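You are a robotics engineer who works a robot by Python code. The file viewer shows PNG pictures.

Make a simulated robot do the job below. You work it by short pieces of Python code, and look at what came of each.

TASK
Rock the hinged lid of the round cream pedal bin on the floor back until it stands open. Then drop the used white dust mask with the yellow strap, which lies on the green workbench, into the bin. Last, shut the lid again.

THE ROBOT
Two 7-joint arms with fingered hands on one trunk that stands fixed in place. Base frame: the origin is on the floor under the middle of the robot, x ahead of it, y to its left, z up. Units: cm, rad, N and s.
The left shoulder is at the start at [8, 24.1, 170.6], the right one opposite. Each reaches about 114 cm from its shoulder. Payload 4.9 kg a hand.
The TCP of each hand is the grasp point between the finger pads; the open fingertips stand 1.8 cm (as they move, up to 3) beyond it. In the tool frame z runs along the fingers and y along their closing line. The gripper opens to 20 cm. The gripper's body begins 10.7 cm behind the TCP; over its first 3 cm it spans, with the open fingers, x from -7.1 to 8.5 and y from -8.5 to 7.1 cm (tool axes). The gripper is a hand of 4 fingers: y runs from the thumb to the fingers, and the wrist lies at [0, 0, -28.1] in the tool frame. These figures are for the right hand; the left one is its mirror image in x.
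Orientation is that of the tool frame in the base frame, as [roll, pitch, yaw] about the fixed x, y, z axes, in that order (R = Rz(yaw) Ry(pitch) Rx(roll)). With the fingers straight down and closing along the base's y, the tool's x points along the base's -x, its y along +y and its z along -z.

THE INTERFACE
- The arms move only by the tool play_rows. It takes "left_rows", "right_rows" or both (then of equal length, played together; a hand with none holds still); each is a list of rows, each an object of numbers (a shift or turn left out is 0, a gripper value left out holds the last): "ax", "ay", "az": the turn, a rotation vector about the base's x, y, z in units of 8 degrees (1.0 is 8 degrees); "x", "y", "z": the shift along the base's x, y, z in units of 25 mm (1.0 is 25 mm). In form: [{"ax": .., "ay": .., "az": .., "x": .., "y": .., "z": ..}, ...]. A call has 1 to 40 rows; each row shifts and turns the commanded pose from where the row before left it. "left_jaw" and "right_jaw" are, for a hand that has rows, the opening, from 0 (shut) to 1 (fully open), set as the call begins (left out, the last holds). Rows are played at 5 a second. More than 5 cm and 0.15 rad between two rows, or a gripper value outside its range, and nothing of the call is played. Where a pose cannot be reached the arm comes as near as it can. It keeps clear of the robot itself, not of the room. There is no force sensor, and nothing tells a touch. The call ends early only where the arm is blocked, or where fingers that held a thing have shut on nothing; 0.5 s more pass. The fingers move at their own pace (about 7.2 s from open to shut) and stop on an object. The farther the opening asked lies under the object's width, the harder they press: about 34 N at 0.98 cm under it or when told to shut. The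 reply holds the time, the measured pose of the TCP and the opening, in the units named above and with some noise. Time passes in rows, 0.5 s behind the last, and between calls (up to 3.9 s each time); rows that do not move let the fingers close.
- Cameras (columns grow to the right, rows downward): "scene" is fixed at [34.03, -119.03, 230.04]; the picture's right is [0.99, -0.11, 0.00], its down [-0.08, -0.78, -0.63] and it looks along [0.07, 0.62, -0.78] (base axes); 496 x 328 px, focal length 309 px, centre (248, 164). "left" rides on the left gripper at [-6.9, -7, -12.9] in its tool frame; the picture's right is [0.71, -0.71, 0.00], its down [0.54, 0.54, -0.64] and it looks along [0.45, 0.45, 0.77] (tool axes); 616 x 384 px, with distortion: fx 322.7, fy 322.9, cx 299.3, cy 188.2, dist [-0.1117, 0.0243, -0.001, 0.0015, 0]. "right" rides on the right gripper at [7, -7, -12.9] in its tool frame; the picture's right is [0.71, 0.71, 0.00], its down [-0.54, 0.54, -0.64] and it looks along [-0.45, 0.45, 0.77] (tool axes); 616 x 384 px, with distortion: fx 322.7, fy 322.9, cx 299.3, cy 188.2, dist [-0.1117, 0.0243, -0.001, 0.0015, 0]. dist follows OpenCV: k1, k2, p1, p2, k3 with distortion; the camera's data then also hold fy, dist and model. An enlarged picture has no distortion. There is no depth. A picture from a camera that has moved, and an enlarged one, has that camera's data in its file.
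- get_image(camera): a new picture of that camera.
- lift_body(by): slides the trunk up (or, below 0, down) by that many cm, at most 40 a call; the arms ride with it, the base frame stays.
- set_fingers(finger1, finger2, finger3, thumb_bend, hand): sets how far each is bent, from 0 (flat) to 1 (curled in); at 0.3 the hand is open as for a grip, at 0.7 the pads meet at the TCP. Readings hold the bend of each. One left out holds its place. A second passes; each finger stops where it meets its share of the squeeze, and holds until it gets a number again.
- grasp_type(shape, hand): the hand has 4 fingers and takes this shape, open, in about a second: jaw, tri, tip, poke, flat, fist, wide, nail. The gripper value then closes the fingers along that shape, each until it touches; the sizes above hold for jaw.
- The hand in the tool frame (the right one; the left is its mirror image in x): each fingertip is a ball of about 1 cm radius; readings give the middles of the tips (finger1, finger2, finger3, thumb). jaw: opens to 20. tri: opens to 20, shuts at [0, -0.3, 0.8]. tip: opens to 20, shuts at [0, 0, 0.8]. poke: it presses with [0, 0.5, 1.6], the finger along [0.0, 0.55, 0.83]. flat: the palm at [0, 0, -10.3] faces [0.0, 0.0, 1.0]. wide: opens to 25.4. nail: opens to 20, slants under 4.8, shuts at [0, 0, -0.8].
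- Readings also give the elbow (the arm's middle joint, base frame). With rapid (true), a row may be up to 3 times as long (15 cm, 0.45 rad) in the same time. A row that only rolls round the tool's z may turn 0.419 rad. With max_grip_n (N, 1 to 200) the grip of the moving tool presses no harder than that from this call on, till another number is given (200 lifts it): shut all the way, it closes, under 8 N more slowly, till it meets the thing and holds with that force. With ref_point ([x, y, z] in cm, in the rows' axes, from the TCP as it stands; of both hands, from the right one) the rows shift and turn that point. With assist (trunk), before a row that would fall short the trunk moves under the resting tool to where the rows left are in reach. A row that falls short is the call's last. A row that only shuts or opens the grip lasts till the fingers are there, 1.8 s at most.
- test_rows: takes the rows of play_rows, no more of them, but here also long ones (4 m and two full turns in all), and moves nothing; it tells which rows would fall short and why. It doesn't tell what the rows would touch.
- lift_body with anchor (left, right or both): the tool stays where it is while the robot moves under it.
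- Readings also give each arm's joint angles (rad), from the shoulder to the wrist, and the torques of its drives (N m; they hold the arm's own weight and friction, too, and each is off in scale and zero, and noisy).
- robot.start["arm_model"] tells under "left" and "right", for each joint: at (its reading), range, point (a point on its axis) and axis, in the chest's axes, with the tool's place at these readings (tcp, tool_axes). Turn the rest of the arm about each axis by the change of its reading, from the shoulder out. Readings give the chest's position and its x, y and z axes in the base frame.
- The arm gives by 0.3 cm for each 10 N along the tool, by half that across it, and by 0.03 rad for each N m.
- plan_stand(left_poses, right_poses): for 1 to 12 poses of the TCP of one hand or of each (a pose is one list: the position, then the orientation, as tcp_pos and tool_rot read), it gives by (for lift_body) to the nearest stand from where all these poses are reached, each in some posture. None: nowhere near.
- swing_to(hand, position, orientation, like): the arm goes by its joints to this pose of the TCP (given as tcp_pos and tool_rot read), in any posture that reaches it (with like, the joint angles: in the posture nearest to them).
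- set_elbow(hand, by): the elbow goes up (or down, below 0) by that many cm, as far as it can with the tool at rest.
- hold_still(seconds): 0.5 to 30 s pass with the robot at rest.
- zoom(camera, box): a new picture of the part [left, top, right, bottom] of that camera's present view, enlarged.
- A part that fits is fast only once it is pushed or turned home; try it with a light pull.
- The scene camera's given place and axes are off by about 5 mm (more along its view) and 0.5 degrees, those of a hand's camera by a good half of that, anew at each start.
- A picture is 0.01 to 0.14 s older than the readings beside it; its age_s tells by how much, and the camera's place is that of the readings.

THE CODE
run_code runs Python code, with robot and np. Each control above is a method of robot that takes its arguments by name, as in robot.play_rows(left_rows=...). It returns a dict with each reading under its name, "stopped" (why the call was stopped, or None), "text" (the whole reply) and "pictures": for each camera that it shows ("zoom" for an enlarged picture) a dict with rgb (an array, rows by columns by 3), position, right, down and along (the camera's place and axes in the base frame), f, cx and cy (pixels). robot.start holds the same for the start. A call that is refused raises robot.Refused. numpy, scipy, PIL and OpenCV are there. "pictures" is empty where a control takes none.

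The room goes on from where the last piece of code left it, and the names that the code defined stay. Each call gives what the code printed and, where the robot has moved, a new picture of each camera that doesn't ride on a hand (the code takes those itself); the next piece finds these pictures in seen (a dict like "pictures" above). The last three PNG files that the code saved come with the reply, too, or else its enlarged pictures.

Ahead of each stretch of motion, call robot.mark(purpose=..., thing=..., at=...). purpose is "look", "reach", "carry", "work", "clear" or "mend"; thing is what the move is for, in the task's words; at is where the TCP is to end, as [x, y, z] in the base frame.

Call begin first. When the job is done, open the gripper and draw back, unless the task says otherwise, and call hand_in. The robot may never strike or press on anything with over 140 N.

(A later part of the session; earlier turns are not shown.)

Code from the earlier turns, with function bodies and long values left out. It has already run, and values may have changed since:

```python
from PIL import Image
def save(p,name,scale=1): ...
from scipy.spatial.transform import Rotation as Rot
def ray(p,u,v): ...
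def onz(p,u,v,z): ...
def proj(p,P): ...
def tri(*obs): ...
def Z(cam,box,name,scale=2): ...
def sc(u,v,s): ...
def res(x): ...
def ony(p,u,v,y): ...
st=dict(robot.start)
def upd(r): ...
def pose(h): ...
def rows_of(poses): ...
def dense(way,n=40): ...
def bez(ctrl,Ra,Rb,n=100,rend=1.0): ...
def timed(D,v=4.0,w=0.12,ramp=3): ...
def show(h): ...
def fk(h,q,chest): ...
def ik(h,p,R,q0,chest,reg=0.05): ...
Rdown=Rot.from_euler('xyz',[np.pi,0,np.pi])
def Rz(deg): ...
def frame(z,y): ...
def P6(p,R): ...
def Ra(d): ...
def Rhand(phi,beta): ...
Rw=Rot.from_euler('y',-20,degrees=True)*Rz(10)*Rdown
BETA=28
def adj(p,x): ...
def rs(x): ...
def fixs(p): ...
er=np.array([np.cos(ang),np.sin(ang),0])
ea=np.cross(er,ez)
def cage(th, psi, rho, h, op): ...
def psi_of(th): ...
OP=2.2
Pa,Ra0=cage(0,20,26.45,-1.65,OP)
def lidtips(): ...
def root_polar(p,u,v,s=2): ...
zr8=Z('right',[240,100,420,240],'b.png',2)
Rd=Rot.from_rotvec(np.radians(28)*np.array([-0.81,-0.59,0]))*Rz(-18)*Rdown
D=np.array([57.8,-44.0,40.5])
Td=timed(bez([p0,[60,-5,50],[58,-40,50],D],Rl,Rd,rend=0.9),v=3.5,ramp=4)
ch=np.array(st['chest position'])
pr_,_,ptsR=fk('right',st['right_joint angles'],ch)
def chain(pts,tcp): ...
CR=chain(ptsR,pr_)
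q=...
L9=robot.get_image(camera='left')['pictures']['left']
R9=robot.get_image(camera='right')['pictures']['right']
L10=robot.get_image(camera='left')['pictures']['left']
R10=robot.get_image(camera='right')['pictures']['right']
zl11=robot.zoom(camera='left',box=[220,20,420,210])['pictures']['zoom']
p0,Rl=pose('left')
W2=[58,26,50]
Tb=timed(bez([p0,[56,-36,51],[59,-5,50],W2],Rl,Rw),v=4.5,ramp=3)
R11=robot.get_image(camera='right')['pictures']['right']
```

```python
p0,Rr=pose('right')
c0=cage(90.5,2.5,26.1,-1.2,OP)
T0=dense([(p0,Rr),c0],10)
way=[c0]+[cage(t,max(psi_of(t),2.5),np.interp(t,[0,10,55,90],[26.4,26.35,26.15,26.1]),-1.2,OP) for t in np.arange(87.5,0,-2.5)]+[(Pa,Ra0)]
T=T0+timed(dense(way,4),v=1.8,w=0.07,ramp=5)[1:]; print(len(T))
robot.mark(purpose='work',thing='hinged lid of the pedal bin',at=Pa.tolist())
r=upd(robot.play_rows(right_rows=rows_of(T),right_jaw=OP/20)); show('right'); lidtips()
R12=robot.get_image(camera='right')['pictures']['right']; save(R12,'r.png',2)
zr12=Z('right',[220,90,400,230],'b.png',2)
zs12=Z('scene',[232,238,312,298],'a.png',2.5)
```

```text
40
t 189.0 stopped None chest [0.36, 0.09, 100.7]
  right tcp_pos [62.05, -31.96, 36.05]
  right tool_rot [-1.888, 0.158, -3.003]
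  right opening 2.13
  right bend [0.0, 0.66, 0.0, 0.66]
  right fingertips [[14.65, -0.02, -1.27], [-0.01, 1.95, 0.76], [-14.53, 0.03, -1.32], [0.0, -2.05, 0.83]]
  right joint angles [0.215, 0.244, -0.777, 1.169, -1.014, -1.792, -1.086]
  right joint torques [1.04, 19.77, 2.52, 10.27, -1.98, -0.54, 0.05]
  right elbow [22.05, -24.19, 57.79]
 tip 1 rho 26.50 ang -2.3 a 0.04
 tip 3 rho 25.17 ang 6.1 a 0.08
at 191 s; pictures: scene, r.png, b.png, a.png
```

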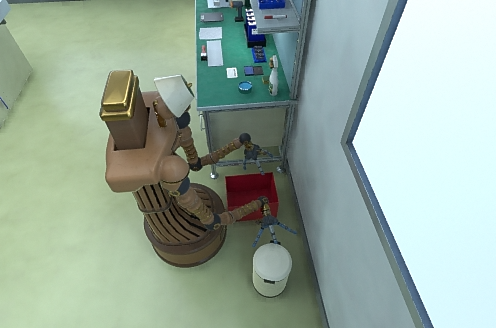

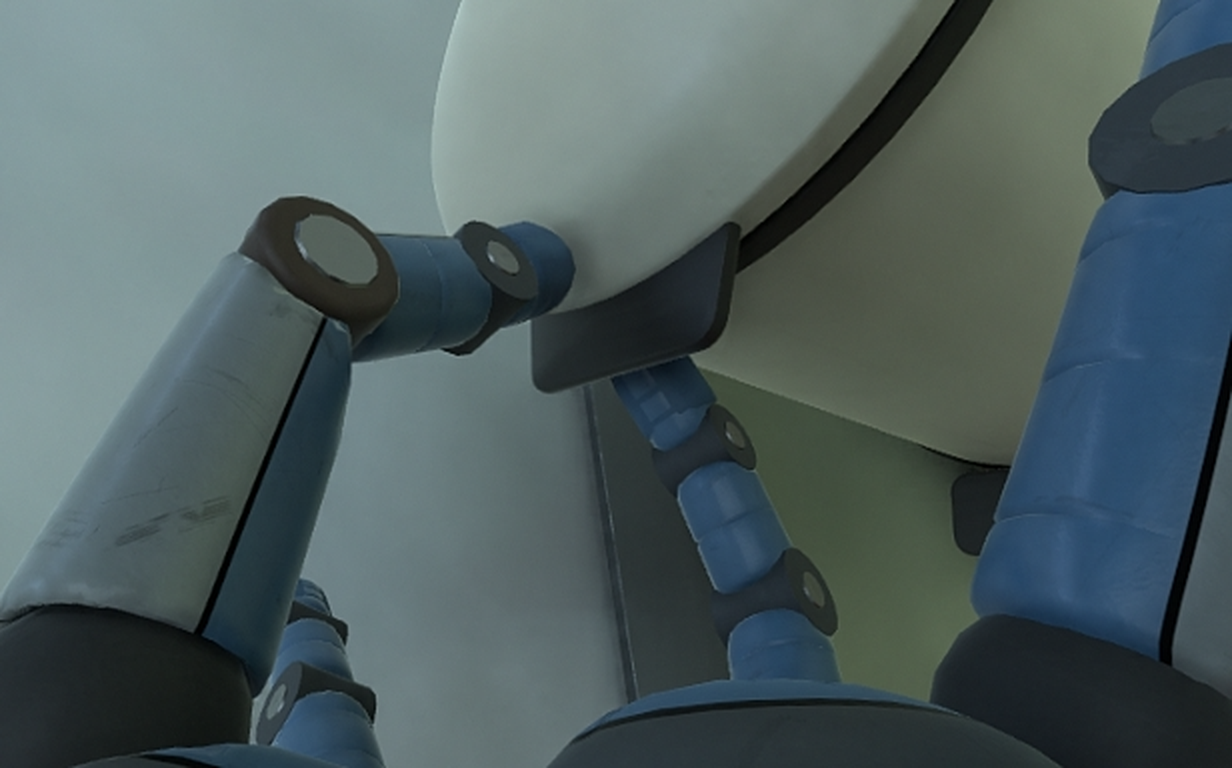

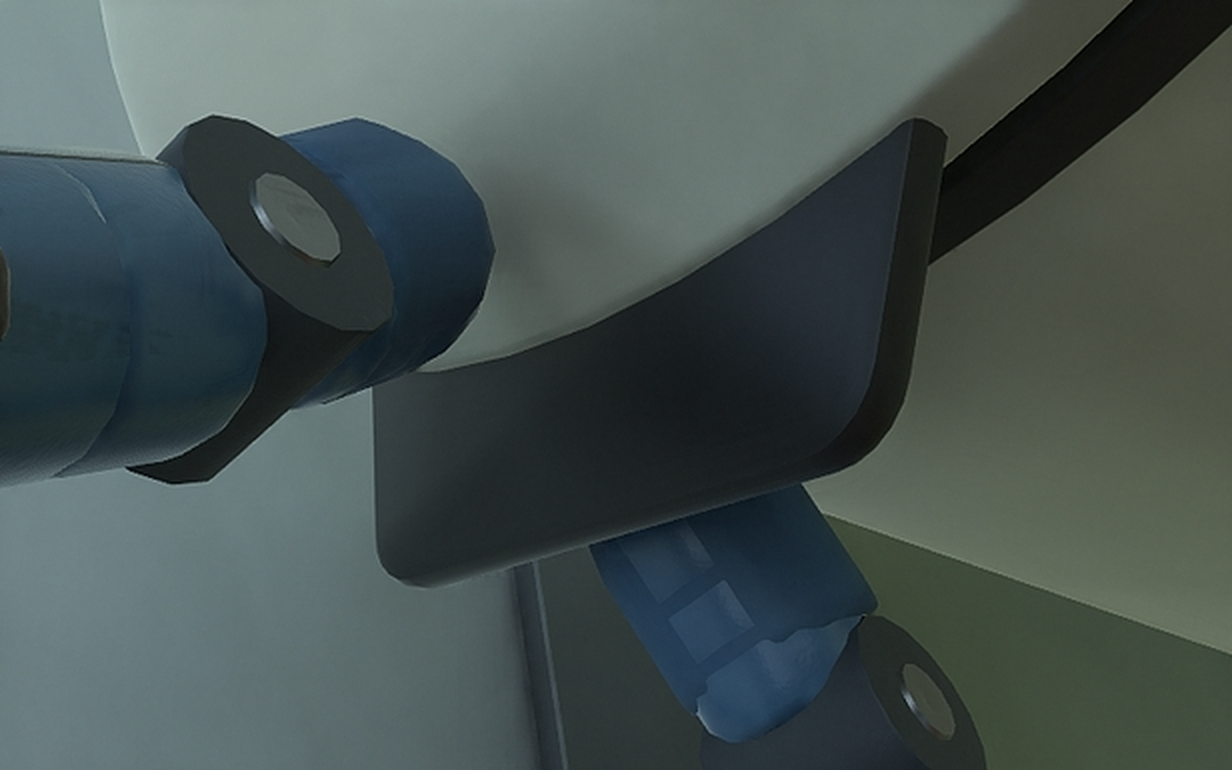

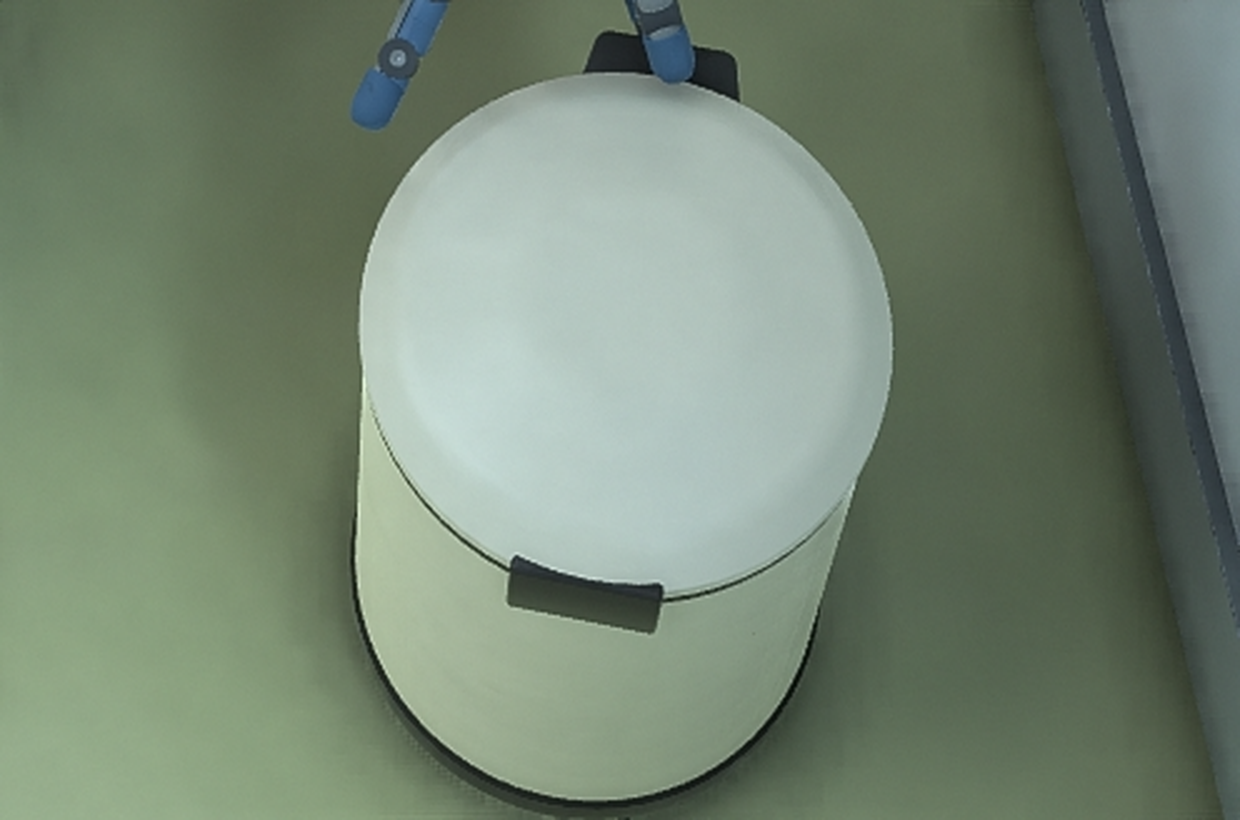

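```python
p0,Rr=pose('right')
E=[55,-21,56]
T=timed(bez([p0,p0+9*er-2*ea-[0,0,0.5],[58,-20,42],E],Rr,Rhand(55,BETA)),v=2.5,w=0.07,ramp=4)
t=robot.test_rows(right_rows=rows_of(T))['text']; print(len(T),t)
if t.startswith('every row'):
    robot.mark(purpose='clear',thing='hinged lid of the pedal bin',at=E)
    r=upd(robot.play_rows(right_rows=rows_of(T),right_jaw=1.0)); show('right')
    zs13=Z('scene',[232,238,312,298],'a.png',2.5)
    R13=robot.get_image(camera='right')['pictures']['right']; save(R13,'r.png',2)
    zb13=Z('scene',[190,0,310,115],'b.png',2.5)
```

```text
16 every row is in reach
right fingertips at the last pose, as now bent (base frame): [[41.1, -19.9, 51.2], [55.7, -19.9, 54.3], [68.0, -20.4, 62.6], [54.6, -23.1, 56.6]]
t 200.6 stopped None chest [0.32, 0.1, 100.55]
  right tcp_pos [54.86, -20.72, 55.97]
  right tool_rot [-2.465, 0.395, 3.122]
  right opening 19.86
  right bend [0.0, 0.3, 0.0, 0.31]
  right fingertips [[14.53, 0.01, -1.34], [-0.02, 10.92, 0.78], [-14.53, 0.03, -1.32], [-0.04, -10.99, 0.83]]
  right joint angles [-0.824, 0.08, 0.34, 2.096, -0.908, -2.012, -1.403]
  right joint torques [-0.15, 16.68, -0.31, 11.77, -1.23, 0.83, 0.1]
  right elbow [13.93, -19.51, 56.41]
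at 203 s; pictures: scene, a.png, r.png, b.png
```

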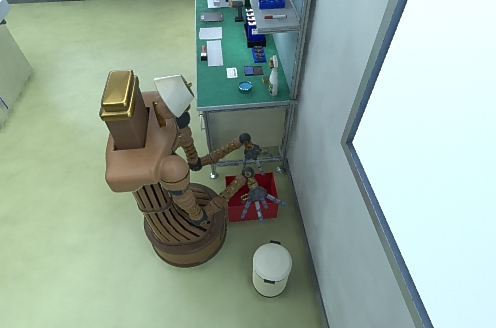

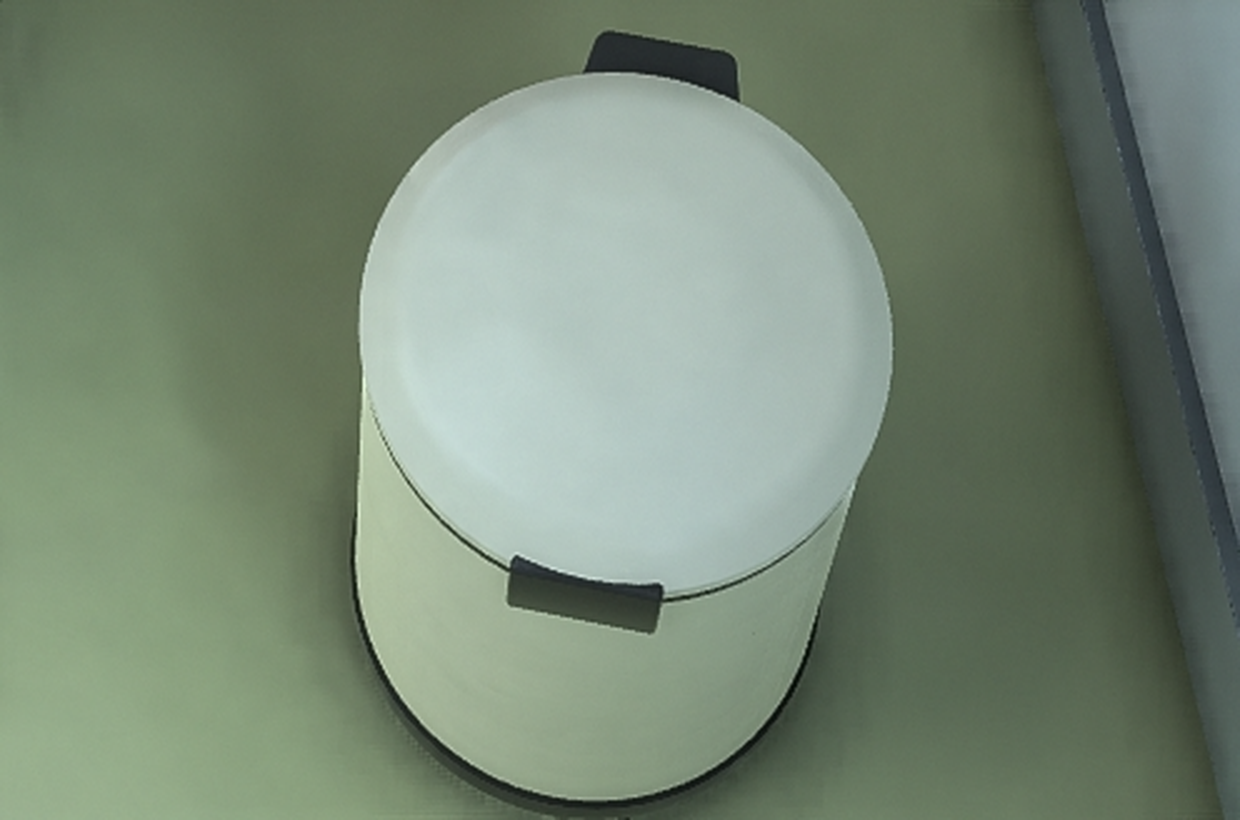

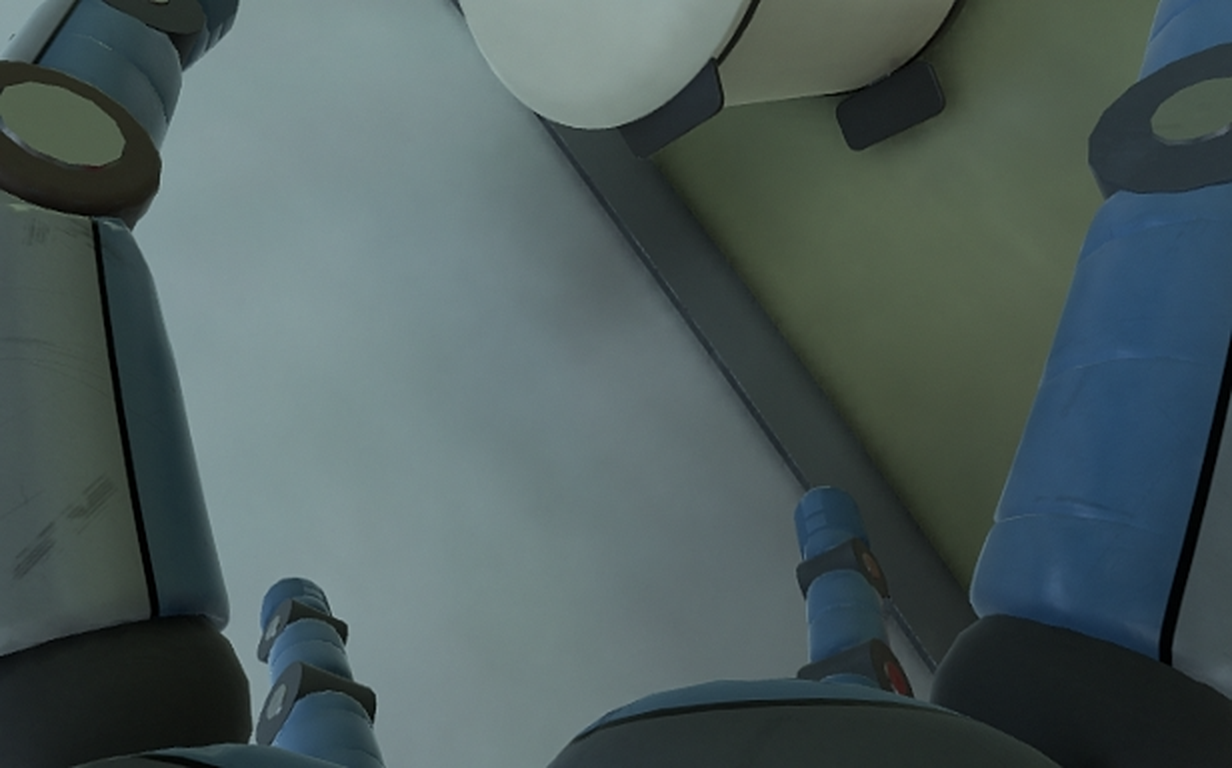

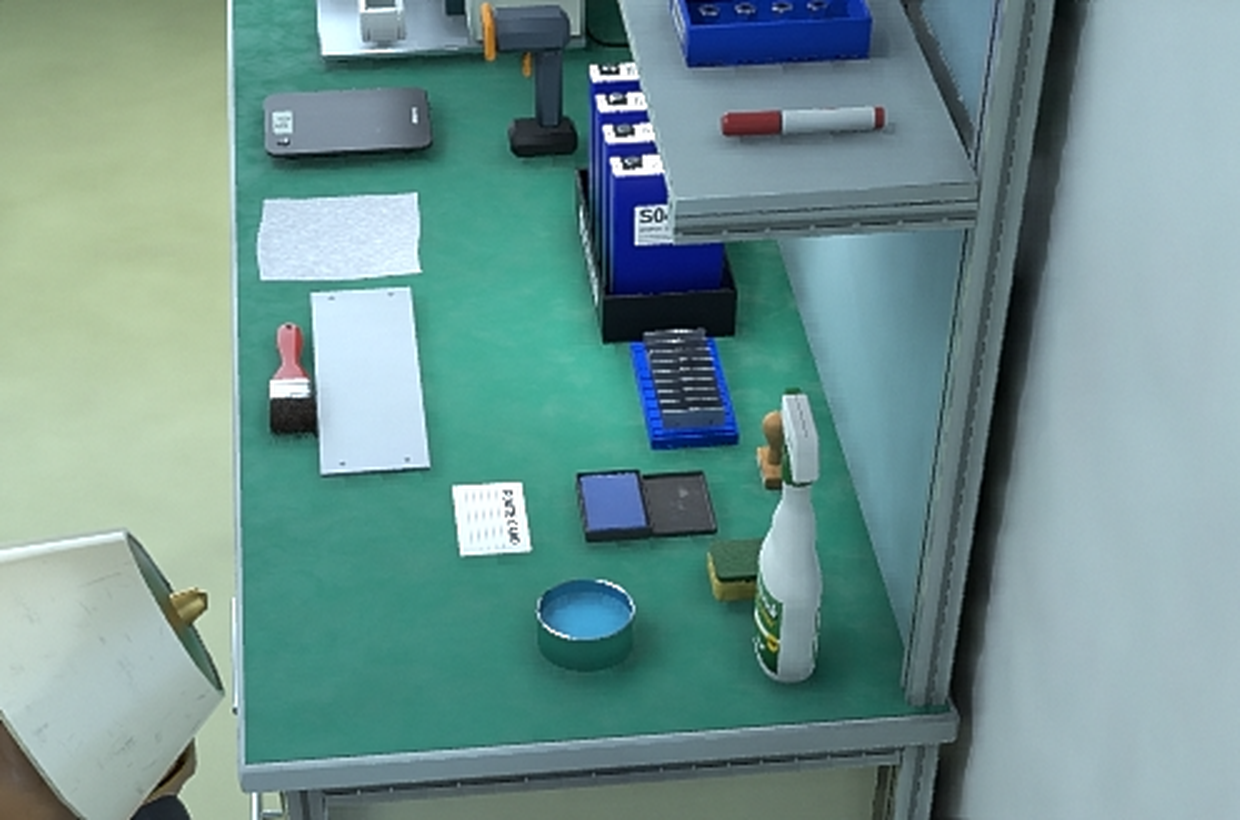

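Request:
hand_in()

```text
Handed in.
```

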